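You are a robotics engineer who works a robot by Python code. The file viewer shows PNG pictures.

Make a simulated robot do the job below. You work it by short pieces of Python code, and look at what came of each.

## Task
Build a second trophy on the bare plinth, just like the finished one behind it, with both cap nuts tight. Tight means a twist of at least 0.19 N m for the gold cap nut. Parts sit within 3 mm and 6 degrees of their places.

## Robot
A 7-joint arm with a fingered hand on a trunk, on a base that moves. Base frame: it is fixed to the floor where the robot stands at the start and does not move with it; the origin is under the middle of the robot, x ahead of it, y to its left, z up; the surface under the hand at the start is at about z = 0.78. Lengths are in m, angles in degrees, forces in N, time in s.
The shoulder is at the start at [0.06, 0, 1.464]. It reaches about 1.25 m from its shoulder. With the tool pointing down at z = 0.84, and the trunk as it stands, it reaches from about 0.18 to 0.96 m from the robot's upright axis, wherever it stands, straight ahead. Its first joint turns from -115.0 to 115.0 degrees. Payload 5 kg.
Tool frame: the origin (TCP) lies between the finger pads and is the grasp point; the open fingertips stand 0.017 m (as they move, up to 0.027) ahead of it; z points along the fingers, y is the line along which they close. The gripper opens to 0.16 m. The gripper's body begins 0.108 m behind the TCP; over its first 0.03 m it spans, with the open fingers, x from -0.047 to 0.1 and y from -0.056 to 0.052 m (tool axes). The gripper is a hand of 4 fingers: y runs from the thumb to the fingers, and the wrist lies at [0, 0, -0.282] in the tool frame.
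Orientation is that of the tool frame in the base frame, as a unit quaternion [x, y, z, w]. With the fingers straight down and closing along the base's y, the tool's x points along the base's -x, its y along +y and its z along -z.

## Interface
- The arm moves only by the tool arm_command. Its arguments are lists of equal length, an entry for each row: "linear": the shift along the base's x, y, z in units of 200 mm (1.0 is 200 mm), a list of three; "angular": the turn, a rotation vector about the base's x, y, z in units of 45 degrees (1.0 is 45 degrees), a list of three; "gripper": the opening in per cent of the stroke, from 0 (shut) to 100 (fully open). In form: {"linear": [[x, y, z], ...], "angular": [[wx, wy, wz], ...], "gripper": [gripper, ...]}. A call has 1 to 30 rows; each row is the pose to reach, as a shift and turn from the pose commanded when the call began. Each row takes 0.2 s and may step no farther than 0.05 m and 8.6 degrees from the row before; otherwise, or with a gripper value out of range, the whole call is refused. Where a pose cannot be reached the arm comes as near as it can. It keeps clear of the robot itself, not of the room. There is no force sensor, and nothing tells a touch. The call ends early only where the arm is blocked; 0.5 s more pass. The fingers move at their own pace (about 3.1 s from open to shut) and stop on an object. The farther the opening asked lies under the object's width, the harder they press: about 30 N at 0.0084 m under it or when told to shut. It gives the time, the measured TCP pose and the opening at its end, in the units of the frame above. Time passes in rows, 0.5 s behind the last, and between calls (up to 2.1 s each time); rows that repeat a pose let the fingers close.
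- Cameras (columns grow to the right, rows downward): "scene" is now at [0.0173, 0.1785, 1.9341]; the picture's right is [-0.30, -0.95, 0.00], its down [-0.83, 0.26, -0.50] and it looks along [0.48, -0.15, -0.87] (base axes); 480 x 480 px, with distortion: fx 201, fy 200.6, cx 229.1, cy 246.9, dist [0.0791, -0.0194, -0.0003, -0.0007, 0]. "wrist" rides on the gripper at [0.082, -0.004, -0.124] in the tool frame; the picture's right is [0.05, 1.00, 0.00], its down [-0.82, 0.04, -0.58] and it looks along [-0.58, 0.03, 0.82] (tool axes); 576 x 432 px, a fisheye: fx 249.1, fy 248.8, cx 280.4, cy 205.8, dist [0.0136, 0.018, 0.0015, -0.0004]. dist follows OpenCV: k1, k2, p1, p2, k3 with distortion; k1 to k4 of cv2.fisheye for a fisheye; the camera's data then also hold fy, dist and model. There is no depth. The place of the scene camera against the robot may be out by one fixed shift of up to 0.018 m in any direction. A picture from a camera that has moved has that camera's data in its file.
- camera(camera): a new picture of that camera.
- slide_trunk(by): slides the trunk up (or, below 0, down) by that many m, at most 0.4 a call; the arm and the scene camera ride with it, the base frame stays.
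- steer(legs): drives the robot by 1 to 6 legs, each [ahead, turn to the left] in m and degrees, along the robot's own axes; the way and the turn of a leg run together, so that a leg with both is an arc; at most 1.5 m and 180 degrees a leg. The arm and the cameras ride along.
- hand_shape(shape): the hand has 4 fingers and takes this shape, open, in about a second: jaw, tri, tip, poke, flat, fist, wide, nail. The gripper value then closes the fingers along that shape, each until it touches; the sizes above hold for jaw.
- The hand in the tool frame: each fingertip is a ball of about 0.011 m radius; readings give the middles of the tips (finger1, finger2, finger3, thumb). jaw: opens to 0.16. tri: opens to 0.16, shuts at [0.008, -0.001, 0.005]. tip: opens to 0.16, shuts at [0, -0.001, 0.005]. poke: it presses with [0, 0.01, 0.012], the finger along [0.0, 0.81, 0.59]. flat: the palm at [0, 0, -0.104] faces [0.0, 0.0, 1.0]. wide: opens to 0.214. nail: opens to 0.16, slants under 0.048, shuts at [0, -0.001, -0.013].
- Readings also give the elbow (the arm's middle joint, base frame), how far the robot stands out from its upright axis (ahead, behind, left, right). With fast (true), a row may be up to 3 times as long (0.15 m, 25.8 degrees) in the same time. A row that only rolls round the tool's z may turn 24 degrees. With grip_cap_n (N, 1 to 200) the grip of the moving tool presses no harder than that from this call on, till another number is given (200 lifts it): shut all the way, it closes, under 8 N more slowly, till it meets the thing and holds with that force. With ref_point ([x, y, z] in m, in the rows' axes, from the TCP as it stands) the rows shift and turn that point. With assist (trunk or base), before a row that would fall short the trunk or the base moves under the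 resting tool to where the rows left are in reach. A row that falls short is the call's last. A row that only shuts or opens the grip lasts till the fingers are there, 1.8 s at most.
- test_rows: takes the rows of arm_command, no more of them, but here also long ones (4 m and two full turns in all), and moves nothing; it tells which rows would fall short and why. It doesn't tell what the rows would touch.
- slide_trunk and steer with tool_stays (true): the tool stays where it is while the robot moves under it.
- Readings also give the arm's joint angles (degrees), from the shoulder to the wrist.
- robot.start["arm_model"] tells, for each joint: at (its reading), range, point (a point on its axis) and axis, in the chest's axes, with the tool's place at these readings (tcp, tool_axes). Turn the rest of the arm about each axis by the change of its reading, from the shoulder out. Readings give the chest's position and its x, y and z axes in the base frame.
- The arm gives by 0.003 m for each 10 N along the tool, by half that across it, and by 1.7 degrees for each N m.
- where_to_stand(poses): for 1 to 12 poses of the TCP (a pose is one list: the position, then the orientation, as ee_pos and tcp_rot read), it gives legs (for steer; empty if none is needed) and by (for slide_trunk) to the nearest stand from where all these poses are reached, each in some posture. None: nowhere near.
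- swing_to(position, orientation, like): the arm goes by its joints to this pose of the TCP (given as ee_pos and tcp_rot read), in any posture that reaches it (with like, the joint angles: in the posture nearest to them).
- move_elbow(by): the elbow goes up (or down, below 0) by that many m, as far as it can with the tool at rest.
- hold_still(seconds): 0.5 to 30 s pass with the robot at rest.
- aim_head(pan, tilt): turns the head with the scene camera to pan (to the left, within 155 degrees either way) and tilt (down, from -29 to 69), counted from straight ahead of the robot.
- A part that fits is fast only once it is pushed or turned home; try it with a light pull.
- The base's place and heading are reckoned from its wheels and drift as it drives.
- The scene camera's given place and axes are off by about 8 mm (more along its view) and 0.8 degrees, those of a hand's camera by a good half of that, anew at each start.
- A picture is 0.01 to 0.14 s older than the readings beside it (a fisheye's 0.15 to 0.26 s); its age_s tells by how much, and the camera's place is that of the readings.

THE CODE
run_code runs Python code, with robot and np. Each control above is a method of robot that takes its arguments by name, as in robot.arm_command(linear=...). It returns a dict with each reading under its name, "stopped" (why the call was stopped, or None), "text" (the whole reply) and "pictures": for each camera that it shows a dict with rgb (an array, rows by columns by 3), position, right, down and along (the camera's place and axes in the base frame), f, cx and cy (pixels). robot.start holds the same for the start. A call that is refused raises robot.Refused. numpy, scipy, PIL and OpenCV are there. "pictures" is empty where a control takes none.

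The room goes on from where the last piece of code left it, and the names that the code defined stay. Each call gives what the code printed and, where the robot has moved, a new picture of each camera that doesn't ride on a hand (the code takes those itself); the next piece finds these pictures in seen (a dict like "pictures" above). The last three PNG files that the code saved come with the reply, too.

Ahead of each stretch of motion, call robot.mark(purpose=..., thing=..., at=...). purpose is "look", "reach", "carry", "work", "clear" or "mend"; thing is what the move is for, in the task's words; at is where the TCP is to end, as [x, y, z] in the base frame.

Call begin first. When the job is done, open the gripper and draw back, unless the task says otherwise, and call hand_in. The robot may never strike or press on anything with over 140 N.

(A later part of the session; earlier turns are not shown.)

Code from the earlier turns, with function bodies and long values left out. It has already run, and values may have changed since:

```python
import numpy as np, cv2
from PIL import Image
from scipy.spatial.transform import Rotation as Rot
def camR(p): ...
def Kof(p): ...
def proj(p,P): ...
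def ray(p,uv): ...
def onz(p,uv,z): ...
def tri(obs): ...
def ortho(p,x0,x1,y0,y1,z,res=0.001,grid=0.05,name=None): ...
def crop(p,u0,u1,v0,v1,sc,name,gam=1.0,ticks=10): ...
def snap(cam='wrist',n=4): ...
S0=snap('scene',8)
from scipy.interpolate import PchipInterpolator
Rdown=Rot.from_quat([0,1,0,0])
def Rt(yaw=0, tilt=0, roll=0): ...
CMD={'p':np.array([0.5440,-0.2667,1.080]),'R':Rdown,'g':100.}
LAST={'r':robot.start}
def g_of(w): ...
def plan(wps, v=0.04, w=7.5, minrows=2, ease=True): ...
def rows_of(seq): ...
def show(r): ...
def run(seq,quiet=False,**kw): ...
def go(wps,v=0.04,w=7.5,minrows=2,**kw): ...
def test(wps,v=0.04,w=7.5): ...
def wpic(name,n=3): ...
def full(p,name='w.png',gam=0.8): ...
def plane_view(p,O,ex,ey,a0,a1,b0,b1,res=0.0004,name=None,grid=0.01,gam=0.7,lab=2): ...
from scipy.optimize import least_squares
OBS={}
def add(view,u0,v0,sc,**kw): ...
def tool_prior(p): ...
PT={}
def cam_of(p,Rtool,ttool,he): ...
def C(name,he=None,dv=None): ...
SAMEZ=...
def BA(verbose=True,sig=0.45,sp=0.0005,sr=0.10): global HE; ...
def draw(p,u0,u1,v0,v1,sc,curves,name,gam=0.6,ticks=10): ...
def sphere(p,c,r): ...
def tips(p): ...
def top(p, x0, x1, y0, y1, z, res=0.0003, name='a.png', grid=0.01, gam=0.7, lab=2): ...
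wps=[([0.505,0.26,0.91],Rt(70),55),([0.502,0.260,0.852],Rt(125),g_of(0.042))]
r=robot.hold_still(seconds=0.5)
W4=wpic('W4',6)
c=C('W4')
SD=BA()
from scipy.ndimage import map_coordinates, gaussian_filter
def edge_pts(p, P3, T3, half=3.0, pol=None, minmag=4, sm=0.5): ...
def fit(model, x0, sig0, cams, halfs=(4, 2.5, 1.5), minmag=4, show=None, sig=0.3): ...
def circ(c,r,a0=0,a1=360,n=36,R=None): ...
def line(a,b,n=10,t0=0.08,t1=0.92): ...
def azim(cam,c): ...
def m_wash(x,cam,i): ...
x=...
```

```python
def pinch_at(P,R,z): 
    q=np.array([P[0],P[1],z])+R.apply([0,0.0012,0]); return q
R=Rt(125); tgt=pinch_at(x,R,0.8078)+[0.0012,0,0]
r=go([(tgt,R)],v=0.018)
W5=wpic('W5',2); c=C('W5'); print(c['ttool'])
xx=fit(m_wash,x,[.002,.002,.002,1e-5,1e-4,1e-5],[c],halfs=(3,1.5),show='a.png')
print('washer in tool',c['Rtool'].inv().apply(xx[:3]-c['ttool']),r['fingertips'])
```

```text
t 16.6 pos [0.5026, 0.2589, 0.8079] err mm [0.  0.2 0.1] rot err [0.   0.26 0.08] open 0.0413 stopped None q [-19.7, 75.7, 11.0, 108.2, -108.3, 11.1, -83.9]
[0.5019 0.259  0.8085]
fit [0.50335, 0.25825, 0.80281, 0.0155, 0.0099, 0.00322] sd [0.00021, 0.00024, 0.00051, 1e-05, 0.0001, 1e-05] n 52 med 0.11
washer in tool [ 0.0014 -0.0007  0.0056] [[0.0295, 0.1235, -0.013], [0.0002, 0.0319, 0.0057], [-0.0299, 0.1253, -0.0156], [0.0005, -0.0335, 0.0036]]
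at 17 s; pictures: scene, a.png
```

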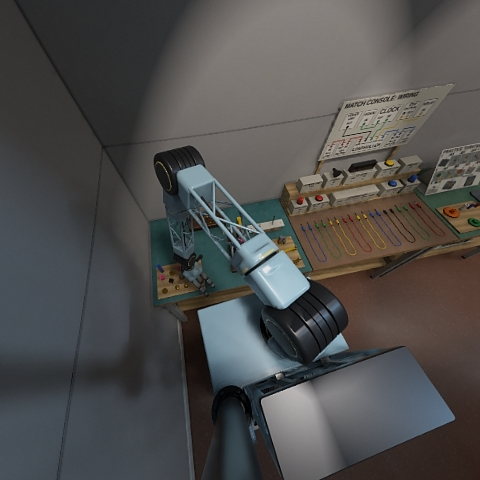

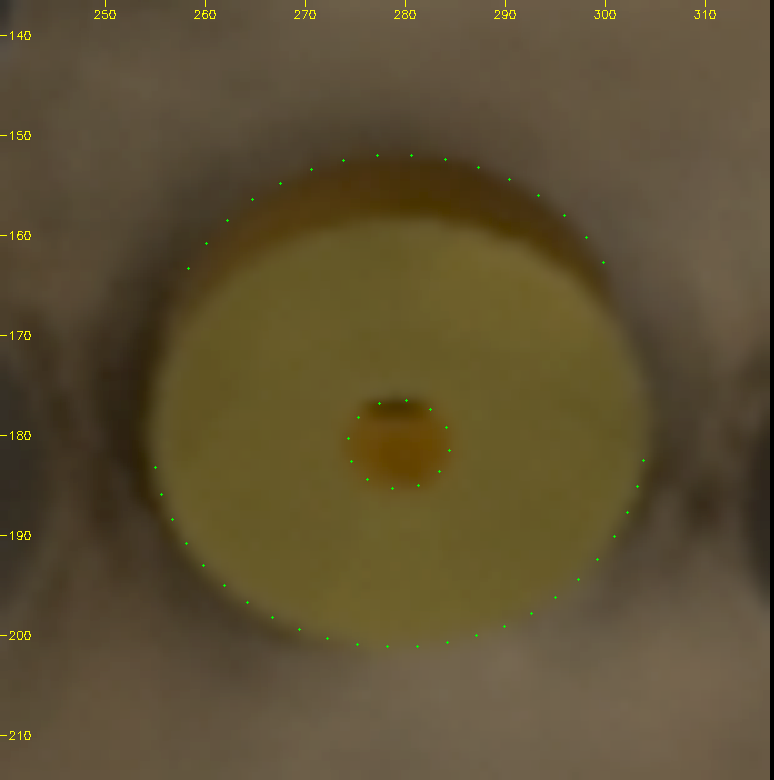

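```python
def grip(g,cap=None,rows=1):
    kw={} if cap is None else {'grip_cap_n':cap}
    r=run([(CMD['p'],CMD['R'],float(g))]*rows,**kw); print(r['fingertips']); return r
r=grip(0,10)
robot.mark(purpose='carry',thing='gold washer',at=[0.9195,0.19,0.96])
r=go([(CMD['p']+[0,0,0.035],None)],v=0.015); print(r['fingertips'])
W6=wpic('W6',3); c=C('W6')
def m_wash6(x,cam,i):
    # x: top centre in tool frame, tilt about tool x,y
    Rw=cam['Rtool']*Rot.from_rotvec([x[3],x[4],0])*Rdown.inv(); ctr=cam['ttool']+cam['Rtool'].apply(x[:3]); dn=Rw.apply([0,0,-0.0099])
    return [circ(ctr,0.0155,-62,62,20,Rw),circ(ctr,0.0155,130,230,14,Rw),circ(ctr+dn,0.0155,130,230,16,Rw),circ(ctr,0.0032,n=12,R=Rw)]
h=fit(m_wash6,[0.001,-0.001,0.006,0,0],[.002,.002,.002,.1,.1],[c],halfs=(3,2,1.5),show='a.png')
crop(c,200,360,120,250,6,'b.png',0.7)
```

```text
t 17.3 pos [0.5037, 0.2588, 0.8089] err mm [1.1 0.1 1.1] rot err [ 0.15  0.05 -0.03] open 0.0292 stopped None q [-19.4, 75.8, 11.2, 108.1, -108.8, 11.4, -83.7]
[[0.0301, 0.1219, -0.0119], [0.0003, 0.0237, 0.0059], [-0.0299, 0.1253, -0.0156], [0.0, -0.0284, 0.0034]]
t 18.7 pos [0.5021, 0.2595, 0.8448] err mm [-0.5  0.8  2. ] rot err [0.05 0.1  0.13] open 0.0039 stopped None q [-21.8, 71.4, 9.0, 111.2, -104.6, 8.6, -85.6]
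[[0.0295, 0.1253, -0.0156], [-0.0009, 0.0111, 0.0059], [-0.0313, 0.1244, -0.0148], [0.0005, -0.0154, 0.0043]]
fit [0.00211, -0.00035, 0.00596, 0.05008, -0.04651] sd [0.00066, 0.00033, 0.00131, 0.04738, 0.02775] n 26 med 0.91
at 19 s; pictures: scene, a.png, b.png
```

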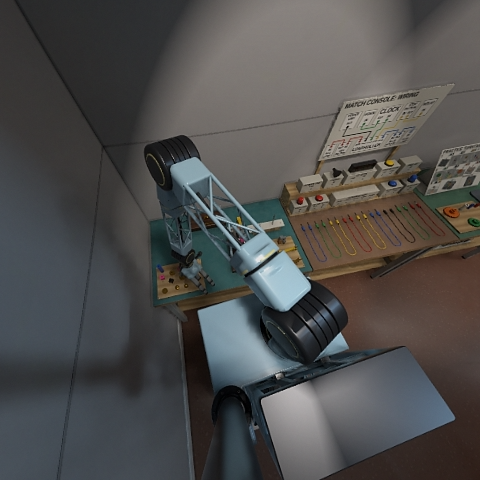

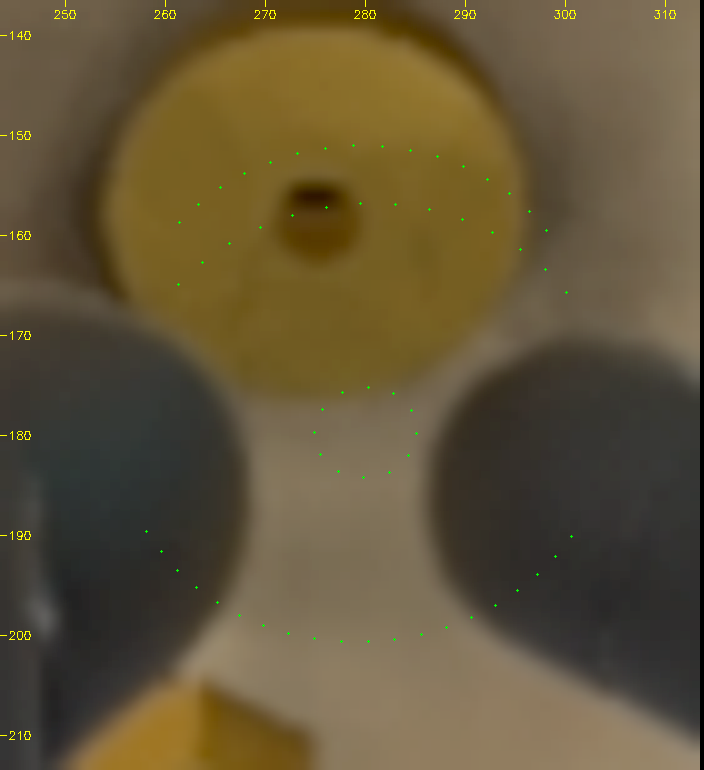

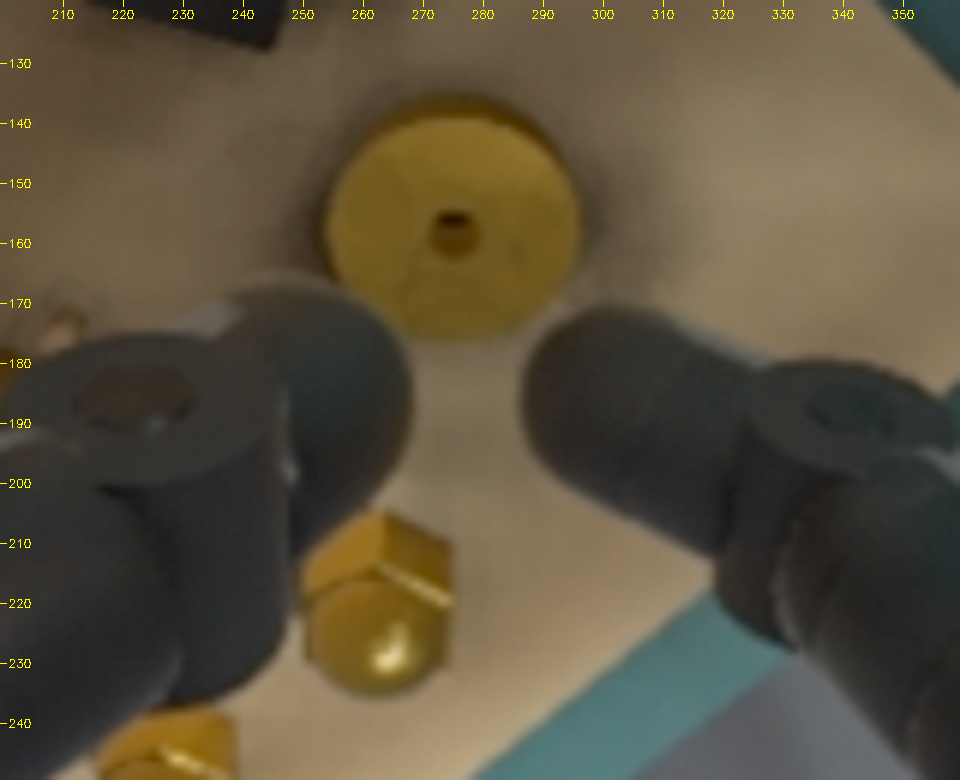

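```python
robot.mark(purpose='mend',thing='gold washer',at=[0.504,0.261,0.80])
r=robot.hand_shape(shape='nail'); LAST['r']=r; CMD['g']=100.
r=grip(g_of(0.041),rows=2)
```

```text
t 23.1 pos [0.5022, 0.259, 0.8447] err mm [-0.4  0.3  1.9] rot err [-0.05  0.15  0.13] open 0.039 stopped None q [-21.8, 71.4, 8.9, 111.2, -104.5, 8.6, -85.7]
[[0.0302, 0.1232, -0.0125], [-0.0001, 0.0297, -0.0117], [-0.0292, 0.1218, -0.0116], [0.0002, -0.0332, -0.0144]]
at 23 s; pictures: scene
```

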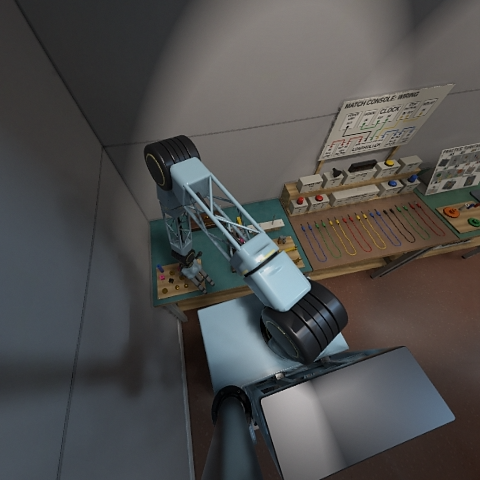

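```python
W7=wpic('W7',4); c=C('W7')
xx=fit(m_wash,x+[0.002,0.002,0,0,0,0],[.003,.003,.0003,1e-5,1e-4,1e-5],[c],halfs=(5,3,1.5),show='a.png')
draw(c,170,400,110,260,5,[(sphere(c,t,0.011),(0,255,0)) for t in tips(c)],'b.png'); print(LAST['r']['text'])
```

```text
fit [0.50513, 0.2612, 0.80218, 0.0155, 0.00992, 0.00322] sd [0.00014, 0.00014, 0.00029, 1e-05, 0.0001, 1e-05] n 49 med 0.17
time: 23.1
ee_pos: [0.5022, 0.259, 0.8447]
tcp_rot: [0.888, -0.461, -0.001, 0.001]
opening: 0.039
shape: nail
fingertips: [[0.0302, 0.1232, -0.0125], [-0.0001, 0.0297, -0.0117], [-0.0292, 0.1218, -0.0116], [0.0002, -0.0332, -0.0144]]
joint angles: [-21.8, 71.4, 8.9, 111.2, -104.5, 8.6, -85.7]
elbow: [0.5094, 0.1883, 1.5796]
joints allow a turn about the tool's z of: [290.0, -150.0]
trunk travel left (down, up): [-0.819, 0.171]
robot x, y, heading: [-0.0012, -0.0003, -0.1]
stands out: [0.605, 0.31, 0.35, 0.35]
chest position: [0.0002, 0.0, 1.4626]
chest axes: [[1.0, 0.0, -0.0001], [0.0, 1.0, -0.0002], [0.0001, 0.0002, 1.0]]
head pan, tilt: [-17.7, 60.0]
at 23 s; pictures: a.png, b.png
```

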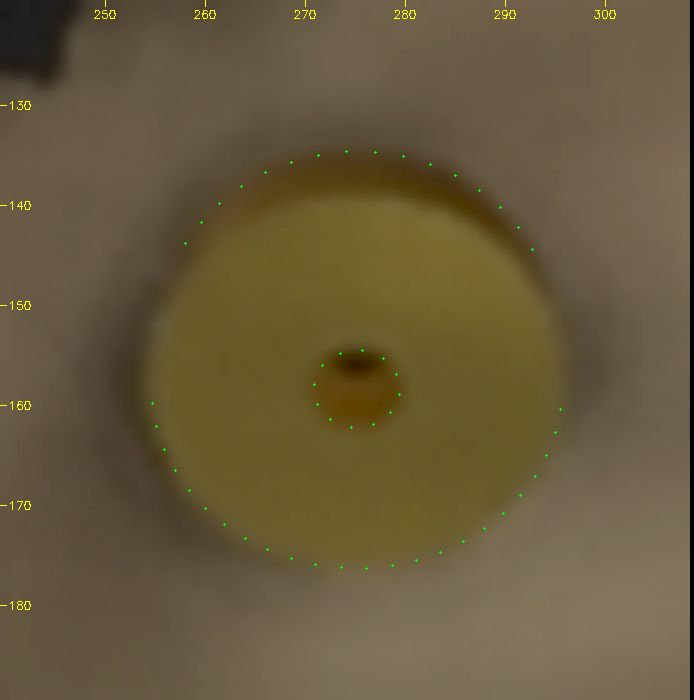

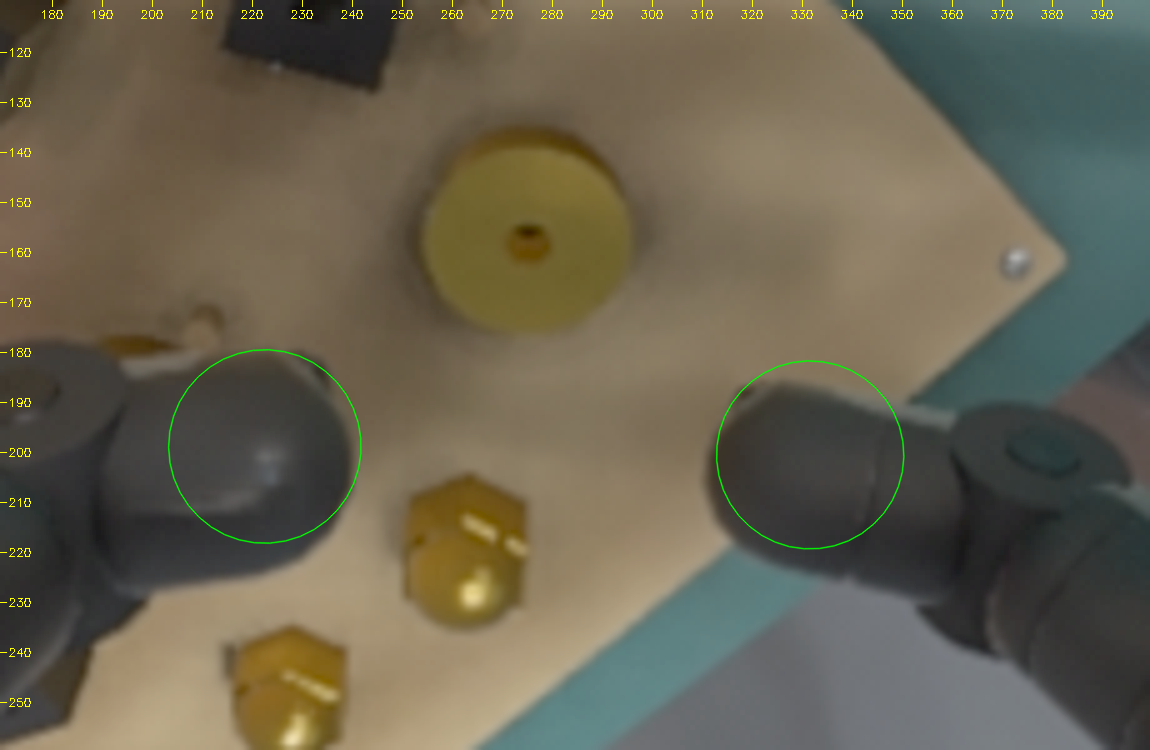

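```python
R=Rt(127); tgt=np.array([xx[0],xx[1],0.7895])+R.apply([0,0.0015,0])
r=go([(tgt+[0,0,0.012],R),(tgt,R)],v=0.018); print(r['fingertips'])
W8=wpic('W8',1); c=C('W8'); crop(c,190,370,140,260,6,'a.png',0.7)
r=grip(0,5)
W9=wpic('W9',1); c=C('W9'); crop(c,190,370,140,260,6,'b.png',0.7)
```

```text
t 24.4 pos [0.505, 0.2606, 0.7902] err mm [1.1 0.3 0.7] rot err [-0.31 -0.1   0.13] open 0.0393 stopped None q [-20.7, 77.7, 10.3, 106.1, -109.0, 10.9, -84.8]
[[0.0294, 0.1223, -0.013], [-0.0005, 0.0313, -0.0127], [-0.0303, 0.1173, -0.0086], [0.0002, -0.0332, -0.0144]]
t 25.9 pos [0.5052, 0.2606, 0.7893] err mm [ 1.3  0.3 -0.2] rot err [-0.2  -0.15  0.02] open 0.0238 stopped None q [-20.5, 77.7, 10.4, 106.2, -109.3, 11.1, -84.7]
[[0.0301, 0.1098, -0.003], [-0.0005, 0.02, -0.0118], [-0.0303, 0.1118, -0.005], [0.0003, -0.0258, -0.013]]
at 26 s; pictures: scene, a.png, b.png
```

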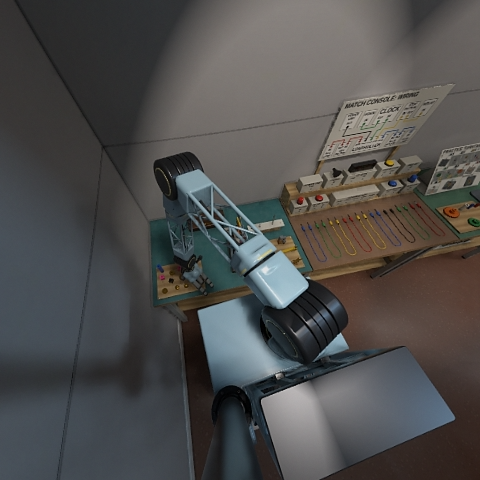

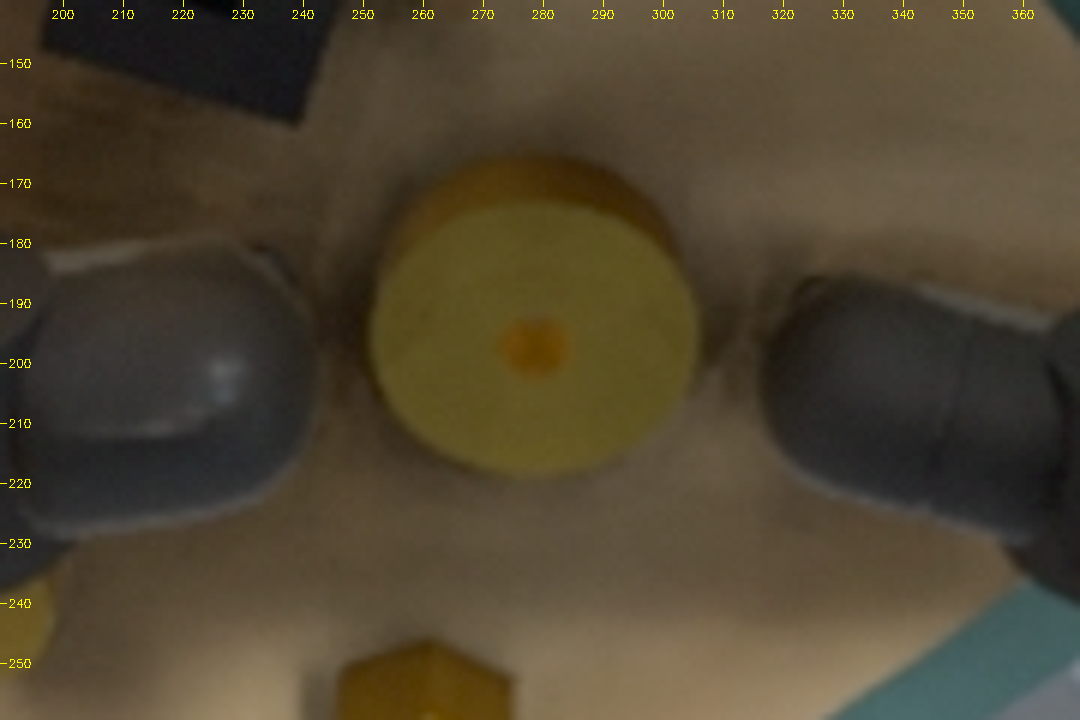

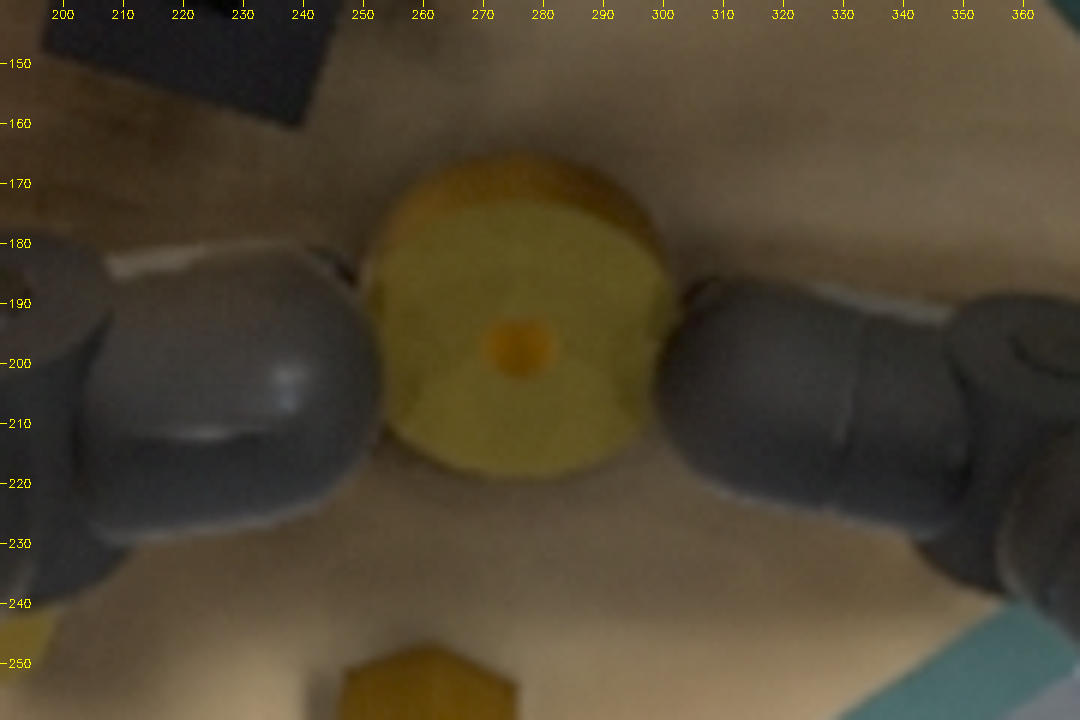

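```python
robot.mark(purpose='carry',thing='gold washer',at=[0.9195,0.19,0.96])
r=go([(CMD['p']+[0,0,0.024],None)],v=0.008); print(r['fingertips'])
W10=wpic('W10',3); c=C('W10'); crop(c,190,370,130,260,6,'b.png',0.7)
```

```text
t 27.2 pos [0.5044, 0.2597, 0.8131] err mm [ 0.5 -0.6 -0.4] rot err [-0.2  -0.15  0.02] open 0.0197 stopped None q [-21.2, 74.9, 9.7, 108.4, -107.8, 10.1, -85.3]
[[0.0296, 0.1086, -0.0018], [-0.0001, 0.019, -0.0119], [-0.0296, 0.0995, 0.0014], [0.0002, -0.0256, -0.0139]]
at 27 s; pictures: scene, b.png
```

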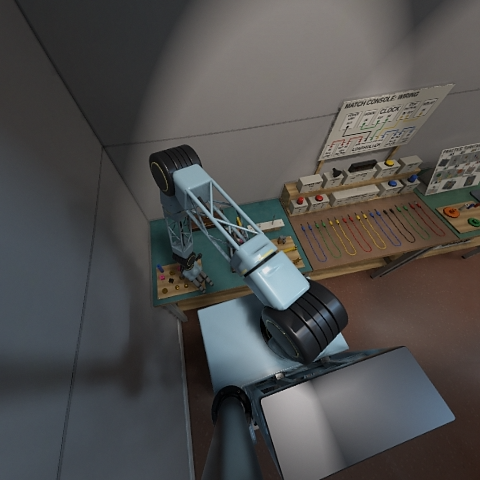

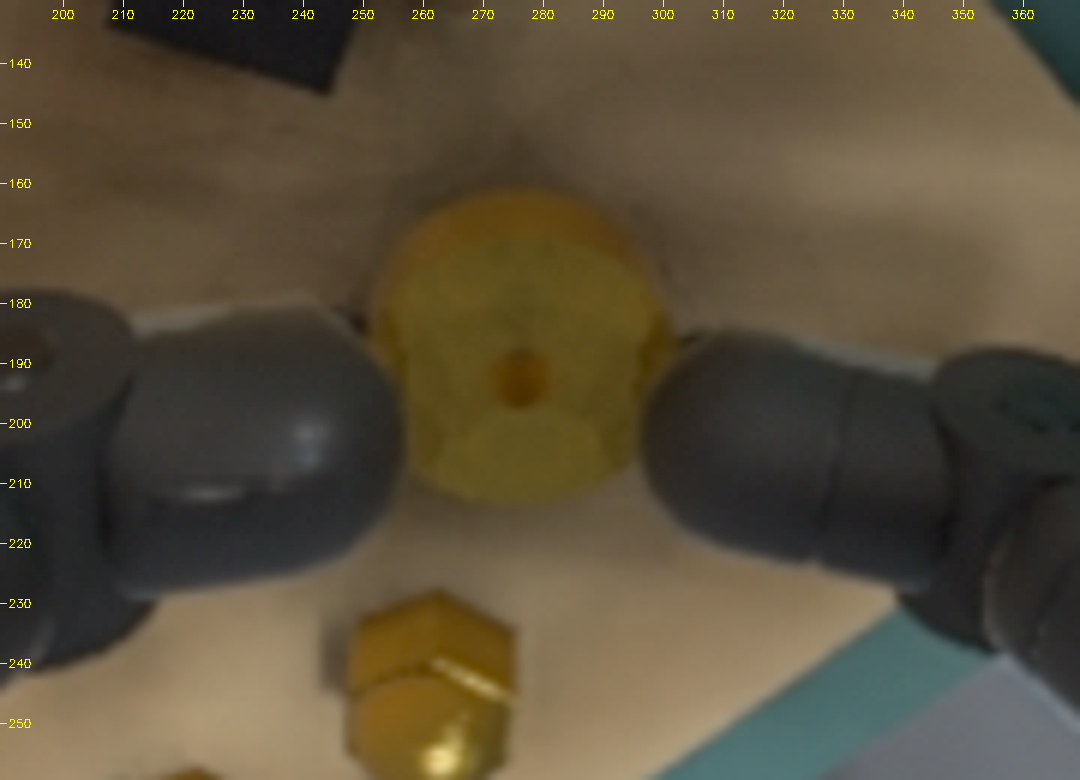

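```python
W10=wpic('W10',8); c=C('W10')
def m_wash6(x,cam,i):
    Rw=cam['Rtool']*Rot.from_rotvec([x[3],x[4],0])*Rdown.inv(); ctr=cam['ttool']+cam['Rtool'].apply(x[:3]); dn=Rw.apply([0,0,-WT])
    return [circ(ctr,0.0155,-48,48,18,Rw),circ(ctr,0.0155,125,235,14,Rw),circ(ctr+dn,0.0155,115,245,20,Rw),circ(ctr,0.0032,n=14,R=Rw)]
WT=0.0099
for nm in ('W8','W9'):
    h=fit(m_wash6,[0.001,-0.002,-0.012,0,0],[.002,.002,.003,.1,.1],[C(nm)],halfs=(3,2,1.5),minmag=3)
h=fit(m_wash6,[0.001,-0.0025,-0.007,0,0],[.002,.002,.003,.2,.2],[c],halfs=(3,2,1.5),minmag=2.5,show='a.png')
crop(c,235,320,150,230,12,'b.png',0.55);
```

```text
fit [0.00111, -0.00125, -0.01236, 0.0134, -0.001] sd [0.00034, 9e-05, 0.00056, 0.01453, 0.01137] n 66 med 0.15
fit [0.0013, -0.00266, -0.01298, 0.00521, -0.00593] sd [0.00034, 0.00012, 0.00056, 0.01746, 0.01192] n 64 med 0.19
fit [0.00081, -0.0024, -0.00699, 0.04107, -0.01396] sd [0.0003, 0.00012, 0.00055, 0.01853, 0.01225] n 62 med 0.20
at 27 s; pictures: a.png, b.png
```

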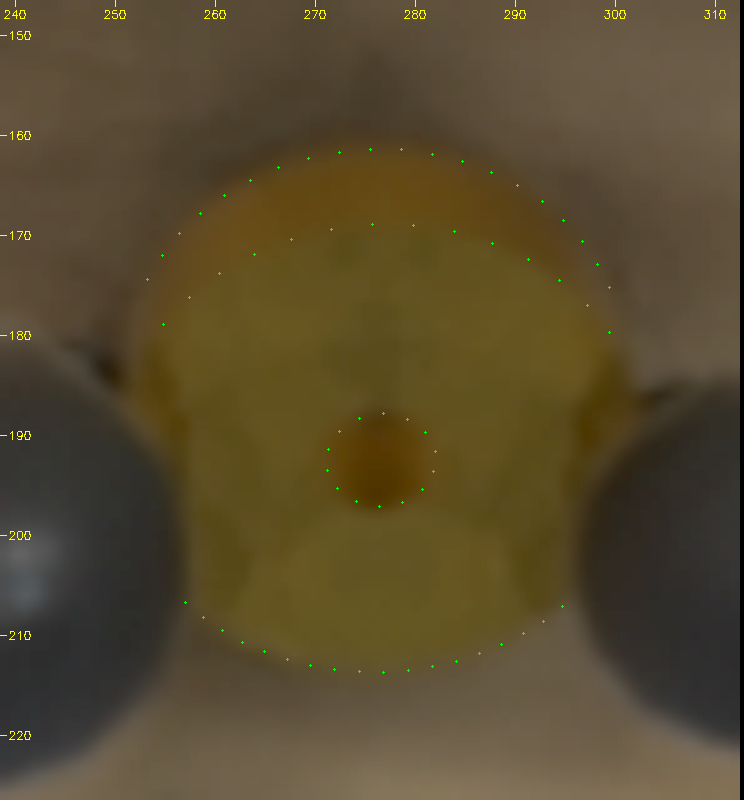

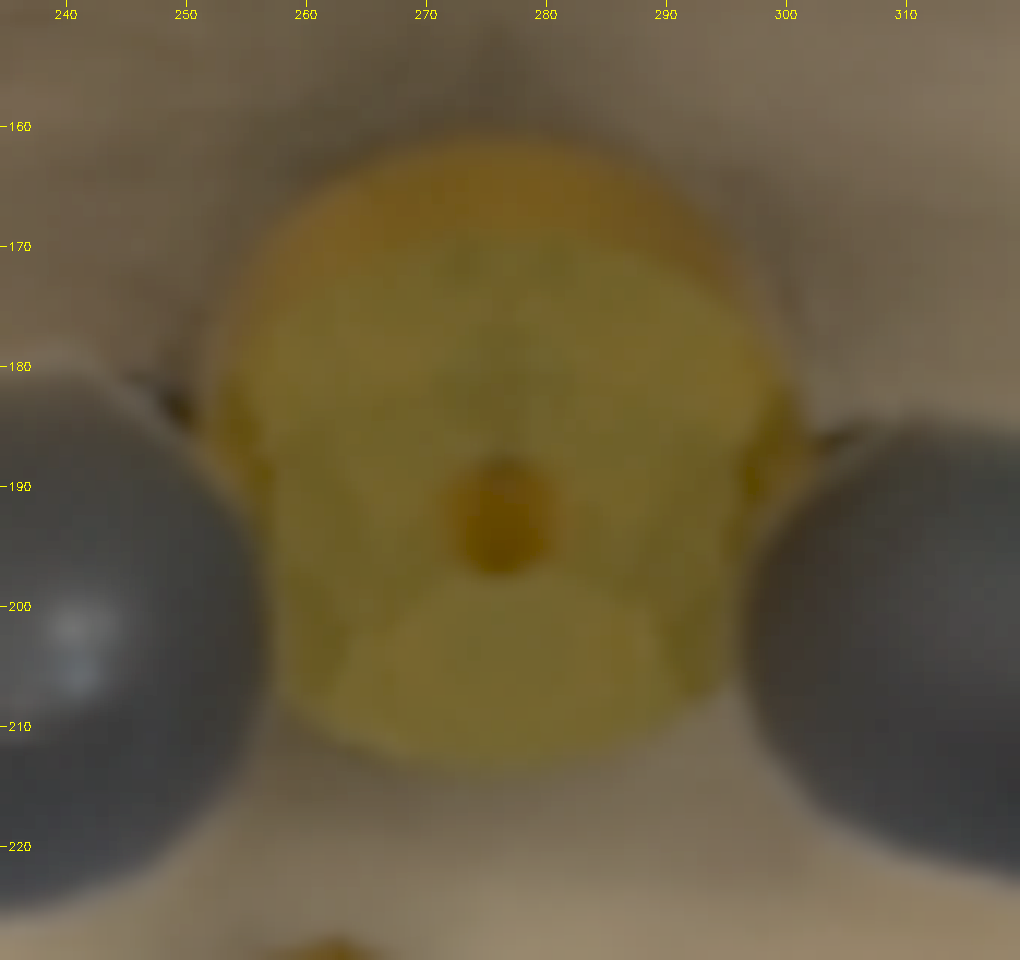

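```python
HW=h.copy()
wps=[([0.52,0.26,0.90],Rt(120)),([0.66,0.23,0.965],Rt(100)),([0.885,0.20,0.975],Rt(75))]
test(wps+[([0.92,0.19,0.96],Rt(0)),([0.92,0.19,0.835],Rt(0))],v=0.049,w=8.3)
r=go(wps,v=0.035); print(r['fingertips'],r['stands out'])
W11=wpic('W11',4); full(W11)
```

```text
28 every row is in reach
fingertips at the last pose, as now bent (base frame): [[0.89, 0.299, 0.837], [0.92, 0.209, 0.847], [0.95, 0.29, 0.833], [0.92, 0.165, 0.849]]
t 30.8 pos [0.8843, 0.2008, 0.9746] err mm [-0.7  0.8 -0.4] rot err [-0.14  0.18  0.21] open 0.0002 stopped None q [1.5, 79.2, 31.8, 60.2, -41.8, 51.1, -130.7]
[[0.0302, 0.1072, -0.0011], [0.0003, 0.0073, -0.0125], [-0.0304, 0.1032, -0.0001], [0.0, -0.0124, -0.0131]] [0.968, 0.31, 0.35, 0.35]
at 31 s; pictures: scene, w.png
```

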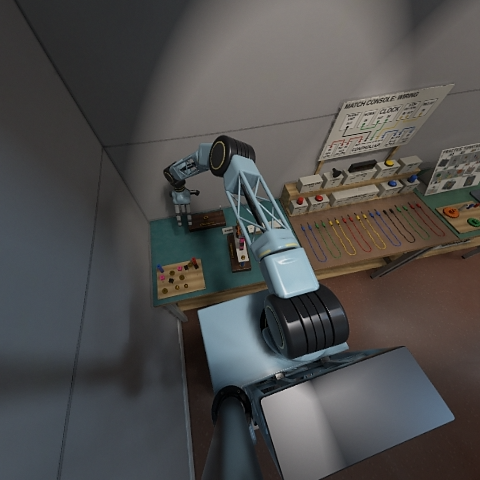

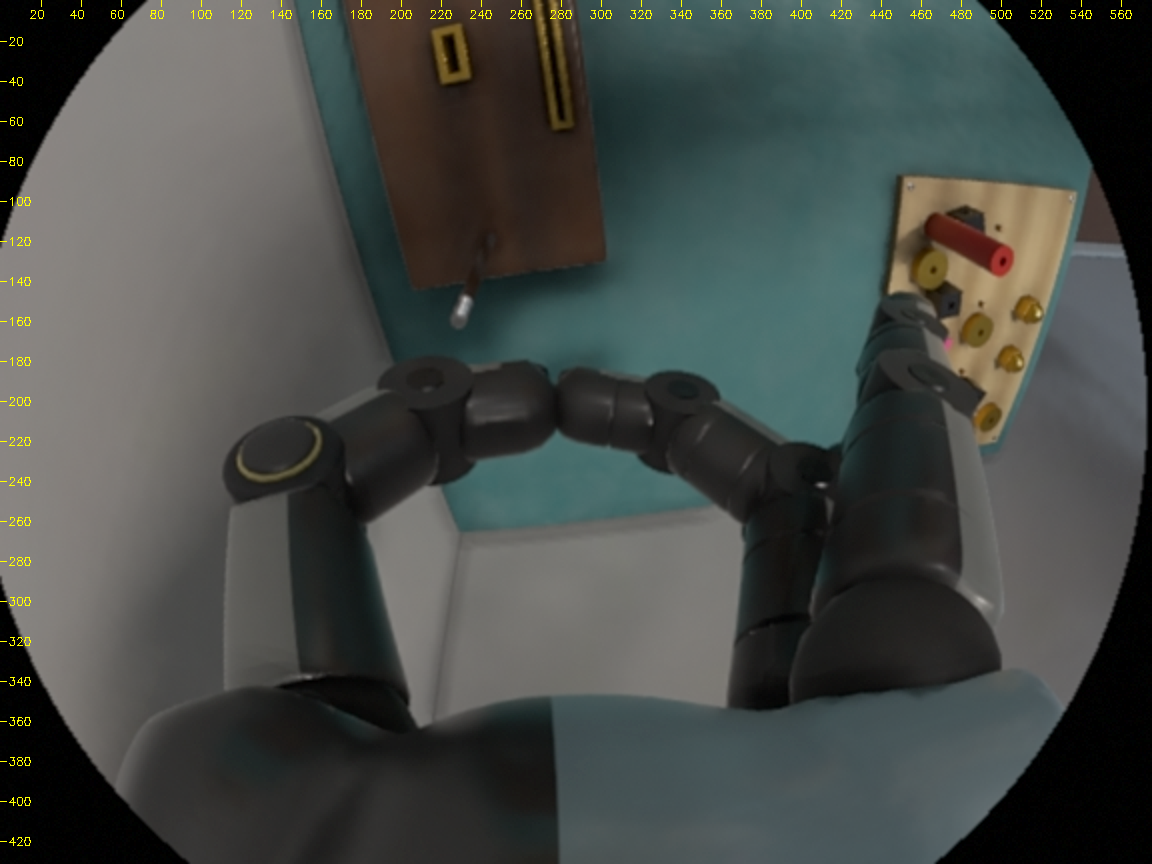

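```python
W11=wpic('W11',8); S1=snap('scene',8)
crop(W11,430,550,80,235,8,'a.png',0.8); crop(W11,160,320,0,180,6,'b.png',0.6)
a=ortho(S0,0.38,0.72,0.12,0.52,0.80,0.0007,0.05); b=ortho(S1,0.38,0.72,0.12,0.52,0.80,0.0007,0.05); Image.fromarray(np.hstack([a,b])).save('c.png')
```

```text
at 31 s; pictures: a.png, b.png, c.png
```

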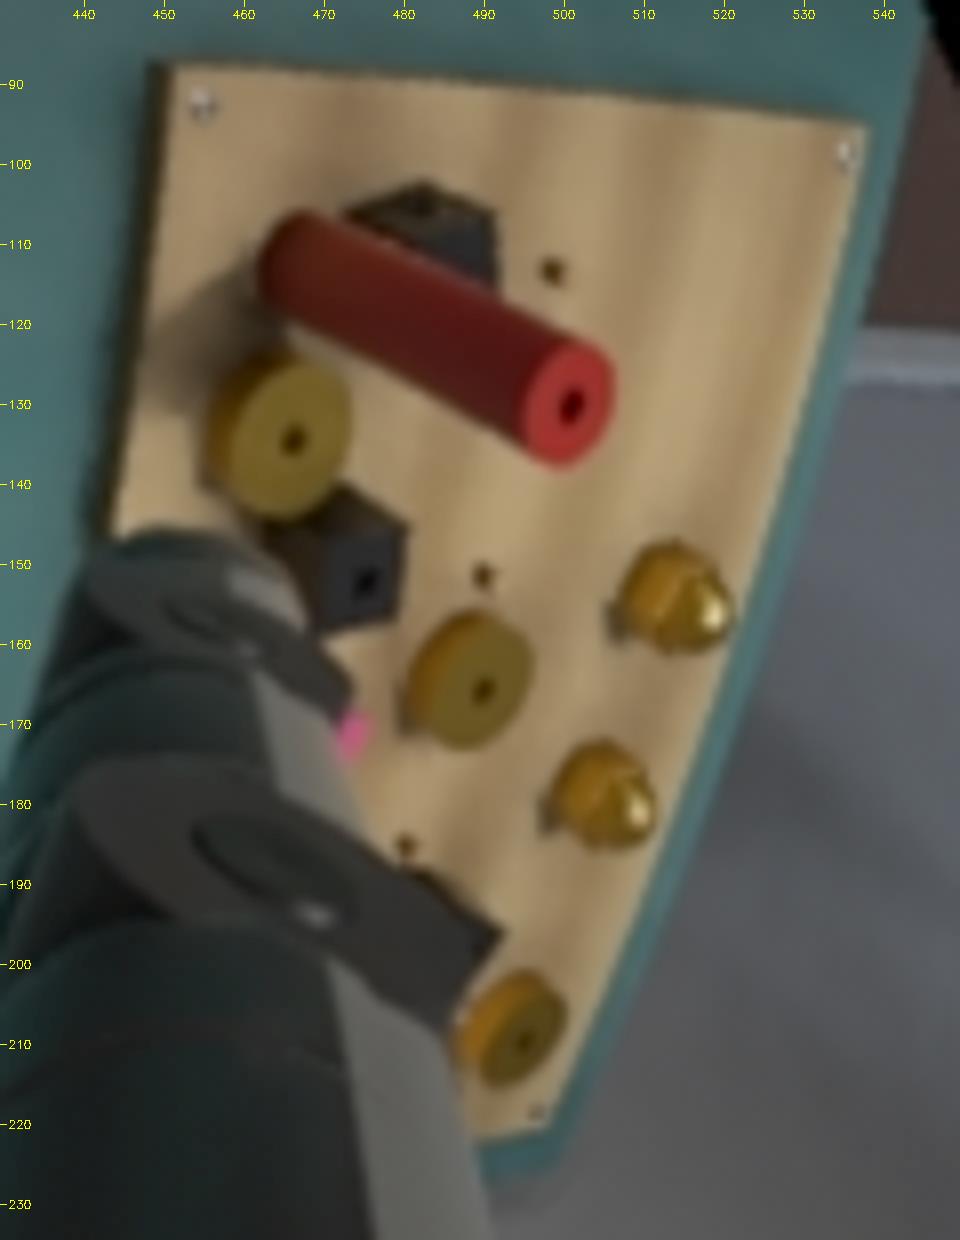

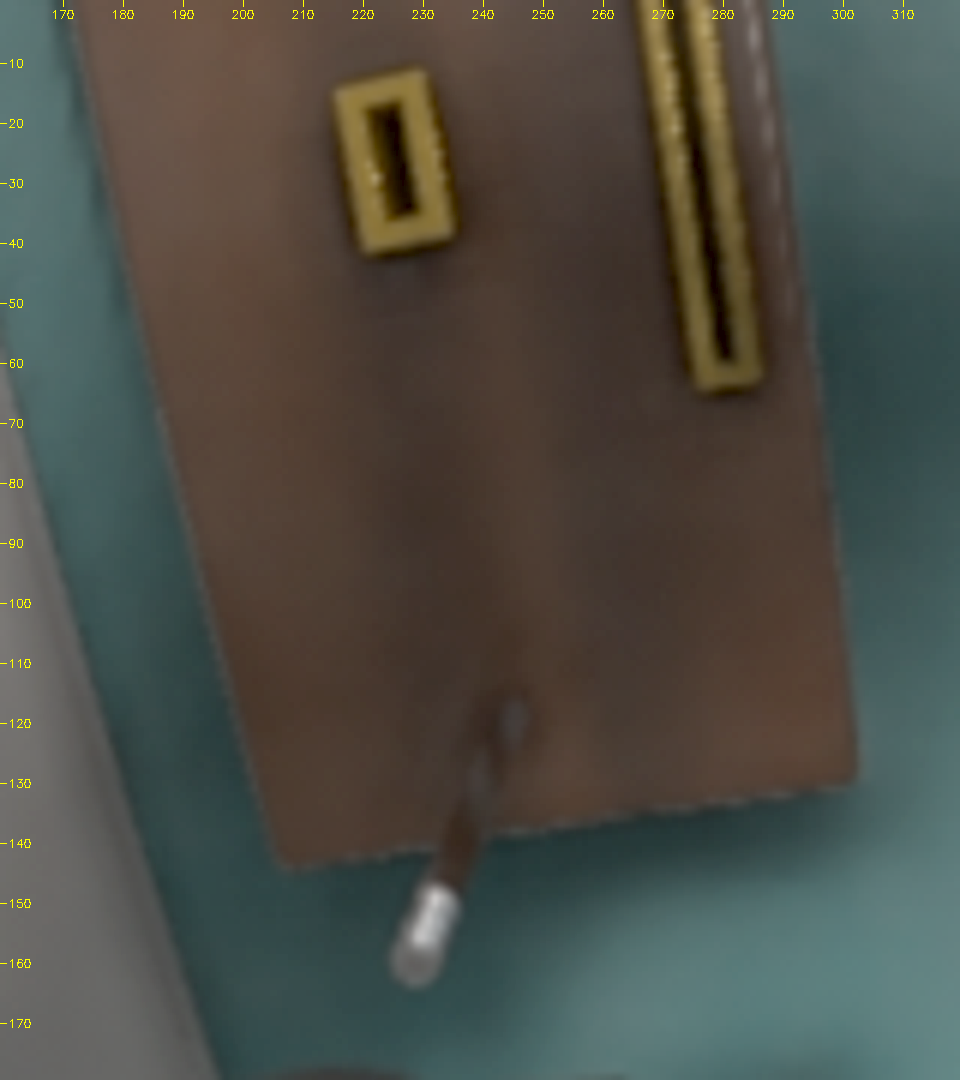

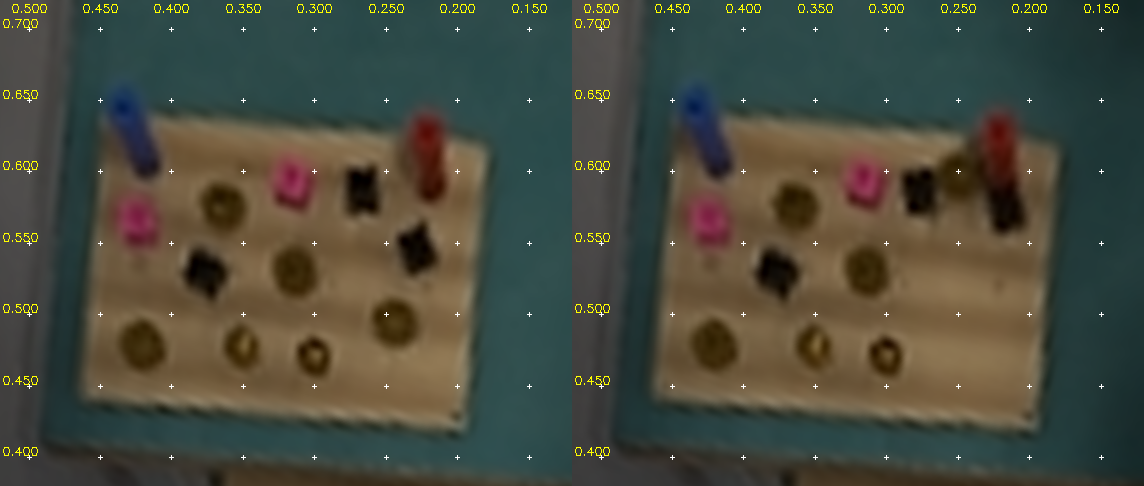

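```python
add('W11',430,80,8,lt_sbr=(202,104),lt_fr=(870,124),lt_sfr=(846,153),red=(572,404),wa2=(484,690),wa4=(524,1042),lt_sfl=(537,1112),lt_fl=(548,1130))
add('W11',160,0,6,pl_fl=(860,783),pl_bl=(283,873),rodL1=(416,963))
add('W11',160,0,6,so_br=(333,90),so_fr=(424,68),so_fl=(458,234),so_bl=(364,257),sl_bl=(696,391),sl_fl=(764,382))
add('W1',370,10,8,so_fl=(512,568),so_bl=(562,590),so_br=(520,694),so_fr=(472,672),sl_fl=(424,377),sl_bl=(463,396),sl_br=(314,719),sl_fr=(276,700))
add('W2',430,10,7,sl_fr=(412,462),sl_br=(453,481),so_fr=(722,462),so_br=(770,482))
SAMEZ+=[['so_br','so_fr','so_fl','so_bl'],['sl_bl','sl_fl','sl_br','sl_fr']]
SAMEZ.pop(SAMEZ.index(['rodL0','rodR0']))
SD=BA()
for k in ['wa2','wa4','lt_fr','red','pl_fl','pl_bl','rodL0','rodL1','rodR0','rodR1','so_br','so_fr','so_fl','so_bl','sl_bl','sl_fl','sl_br','sl_fr']: print(k,PT[k],np.round(SD[k]*1000,1))
def sil(cam,c0,c1,r,n=8,t0=0.08,t1=0.92):
    c0=np.array(c0,float);c1=np.array(c1,float); ax=(c1-c0)/np.linalg.norm(c1-c0); d=cam['position']-c0; d-=ax*(d@ax); L=np.linalg.norm(d); d/=L; s=np.cross(ax,d)
    k=min(r/L,0.9); return [line(c0+r*(k*d+sg*np.sqrt(1-k*k)*s),c1+r*(k*d+sg*np.sqrt(1-k*k)*s),n,t0,t1) for sg in (1,-1)]
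def m_rod(x,cam,i):
    a=azim(cam,x[:3]); return sil(cam,x[:3],x[:3]-[0,0,0.010],x[3],6)+[circ(x[:3],x[3],a+100,a+260,8)]
xr=fit(m_rod,np.r_[PT['rodL1'],0.0025],[.002,.002,.001,.001],[C('W11')],halfs=(2,1.5),show='a.png')
def m_wash2(x,cam,i):
    a=azim(cam,x[:3]); return [circ(x[:3],x[3],a+100,a+260,24),circ(x[:3],x[3],a-60,a+60,16),circ(x[:3]-[0,0,x[4]],x[3],a-60,a+60,16),circ(x[:3],x[5],n=12)]
fit(m_wash2,xx,[.002,.002,.002,.001,.003,.0005],[C('W7'),C('W8')],halfs=(2,1.5,1.2),show='b.png',minmag=3)
print(onz(C('W11'),[(430+293/8-.5,80+440/8-.5)],0.802),onz(C('W11'),[(430+367/8-.5,80+582/8-.5)],0.8145))
```

```text
HE mm [-1.9747 -1.1054 -6.1685] deg [-0.6273 -0.4901  0.0377] sd [0.4686 0.4519 1.0956] [0.0651 0.0736 0.0811] cost 117.0 dof 152
W0 [-0.32 -0.07 -0.43] [-0.06  0.05 -0.16] rms 0.32 []
W1 [ 0.73 -0.27  0.08] [-0.06 -0.1   0.27] rms 0.54 [('sd_bb', [-0.1, 1.5]), ('pl_bl', [0.8, -0.6]), ('so_br', [-0.9, -0.5])]
W11 [-0.3  -0.19  0.07] [-0.    0.11  0.01] rms 0.20 []
W2 [-0.15  0.47  0.48] [-0.01 -0.08 -0.05] rms 0.43 []
W3 [-0.06 -0.34  0.12] [-0.06 -0.   -0.05] rms 0.38 [('st_t', [-1.1, 0.9])]
W4 [ 0.11  0.41 -0.33] [ 0.05 -0.02  0.01] rms 0.23 []
wa2 [0.5379 0.3316 0.801 ] [0.6 0.6 1.3]
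wa4 [0.4848 0.4411 0.801 ] [0.6 0.9 1.3]
lt_fr [0.4291 0.2095 0.7907] [0.5 0.5 1.3]
red [0.6025 0.2343 0.8668] [0.5 0.4 1.2]
pl_fl [0.8587 0.2194 0.8217] [0.7 0.7 1.1]
pl_bl [0.9771 0.2113 0.8217] [0.9 0.8 1.1]
rodL0 [0.9209 0.1909 0.8248] [0.8 0.7 1.5]
rodL1 [0.9209 0.1909 0.9363] [0.7 0.7 1.3]
rodR0 [ 0.9048 -0.0192  0.8248] [1.1 0.9 1.4]
rodR1 [ 0.9048 -0.0192  0.9363] [1.1 1.  1.3]
so_br [0.9206 0.0696 0.8354] [0.8 0.7 1.3]
so_fr [0.9051 0.0704 0.8354] [0.8 0.7 1.3]
so_fl [0.9063 0.1006 0.8354] [0.8 0.7 1.3]
so_bl [0.9229 0.1001 0.8354] [0.8 0.7 1.3]
sl_bl [0.874  0.1377 0.8285] [0.7 0.7 1.4]
sl_fl [0.8619 0.1385 0.8285] [0.7 0.7 1.4]
sl_br [0.8669 0.0384 0.8285] [1.2 0.9 1.3]
sl_fr [0.8548 0.0401 0.8285] [1.1 0.9 1.3]
fit [0.9212, 0.1912, 0.93632, 0.00297] sd [0.00035, 0.00046, 0.00097, 0.00015] n 20 med 0.12
fit [0.50532, 0.26183, 0.80139, 0.01565, 0.0102, 0.00326] sd [0.00023, 0.00028, 0.00058, 9e-05, 0.00031, 0.0001] n 130 med 0.31
[[0.6081 0.2664 0.802 ]] [[0.5938 0.2923 0.8145]]
at 31 s; pictures: a.png, b.png
```

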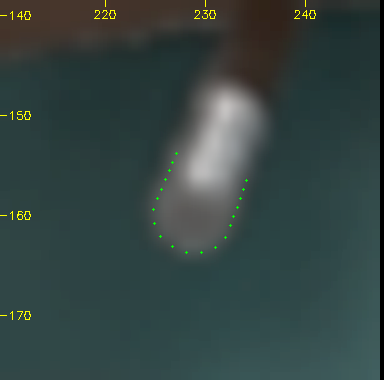

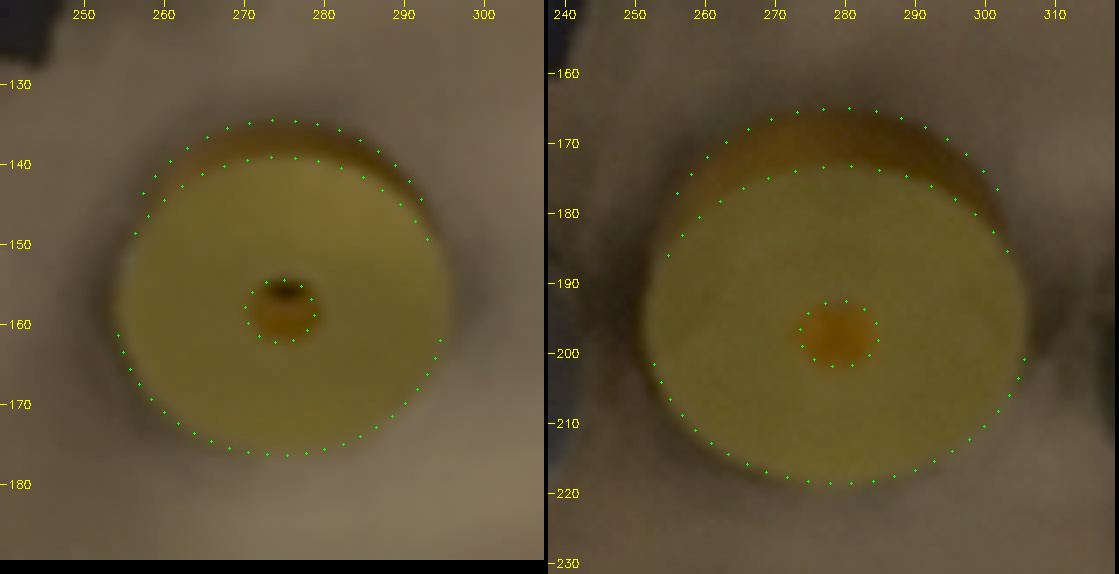

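```python
def plan(wps,v=0.04,w=7.5,minrows=2,ease=True,tail=(0.7,0.33,0.07)):
    P=[CMD['p']];Rs=[CMD['R']];G=[CMD['g']]
    for wp in wps:
        wp=list(wp)+[None]*(3-len(wp))
        P.append(np.array(wp[0],float) if wp[0] is not None else P[-1]); Rs.append(wp[1] if wp[1] is not None else Rs[-1]); G.append(wp[2] if wp[2] is not None else G[-1])
    P=np.array(P); n=len(P)
    rv=[(Rs[i+1]*Rs[i].inv()).as_rotvec() for i in range(n-1)]
    vs=np.broadcast_to(np.array(v,float),(n-1,))
    seg=np.array([max(np.linalg.norm(P[i+1]-P[i])/vs[i],np.degrees(np.linalg.norm(rv[i]))/w,0.3) for i in range(n-1)])
    t=np.r_[0,np.cumsum(seg)]
    fp=PchipInterpolator(t,P) if n>2 else (lambda s:P[0]+np.outer(s/t[-1],P[1]-P[0]))
    N=max(minrows,int(np.ceil(t[-1]+(min(2.2,0.6*t[-1]) if ease else 0))))
    while True:
        wt=np.ones(N)
        if ease:
            if N>=5: wt[0]=0.55; wt[-3:]=tail
            elif N>=3: wt[-2:]=(0.55,0.1)
            elif N==2: wt[-1]=0.12
        s=np.cumsum(wt)/wt.sum()*t[-1]; s[-1]=t[-1]
        pp=fp(s); RR=[];gg=np.interp(s,t,G)
        for si in s:
            i=min(np.searchsorted(t,si,side='right')-1,n-2); RR.append(Rot.from_rotvec(rv[i]*(si-t[i])/seg[i])*Rs[i])
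        dp=np.linalg.norm(np.diff(np.vstack([P[0],pp]),axis=0),axis=1).max()
        da=max(np.degrees((b*a.inv()).magnitude()) for a,b in zip([Rs[0]]+RR[:-1],RR))
        if dp<0.0495 and da<8.4: break
        N+=1
    return [(pp[i],RR[i],float(gg[i])) for i in range(N)]
def shape(s):
    r=robot.hand_shape(shape=s); LAST['r']=r; CMD['g']=100.; return r
WT=0.010
R=Rt(135); tgt=PT['wa2']+R.apply([0,0.002,0]); tgt[2]=0.822
robot.mark(purpose='mend',thing='gold washer',at=[0.538,0.331,0.805])
shape('tip')
r=go([([0.70,0.28,0.96],Rt(100),65),([0.555,0.325,0.91],Rt(130),g_of(0.042)),(tgt,R,g_of(0.042))],v=[0.04,0.04,0.028]); print(r['fingertips'],r['stands out'])
W12=wpic('W12',4); c=C('W12'); full(W12)
x=fit(m_wash2,np.r_[PT['wa2'],0.0156,0.01,0.00325],[.002,.002,.001,1e-5,1e-5,1e-5],[c],halfs=(3,1.5,1.2),show='b.png',minmag=3)
print('in tool',c['Rtool'].inv().apply(x[:3]-c['ttool']))
```

```text
t 35.2 pos [0.5373, 0.3296, 0.8226] err mm [ 0.8 -0.5  0.6] rot err [-0.06  0.15 -0.03] open 0.0433 stopped None q [-19.2, 76.4, 17.9, 100.3, -77.4, 17.9, -124.6]
[[0.0306, 0.1246, -0.0144], [0.0004, 0.0314, 0.0056], [-0.0303, 0.121, -0.0108], [-0.0006, -0.0349, 0.0045]] [0.626, 0.31, 0.401, 0.35]
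fit [0.53738, 0.33015, 0.80193, 0.0156, 0.01, 0.00325] sd [0.00019, 0.00018, 0.00049, 1e-05, 1e-05, 1e-05] n 67 med 0.14
in tool [ 0.0002 -0.0007  0.0204]
at 35 s; pictures: scene, w.png, b.png
```

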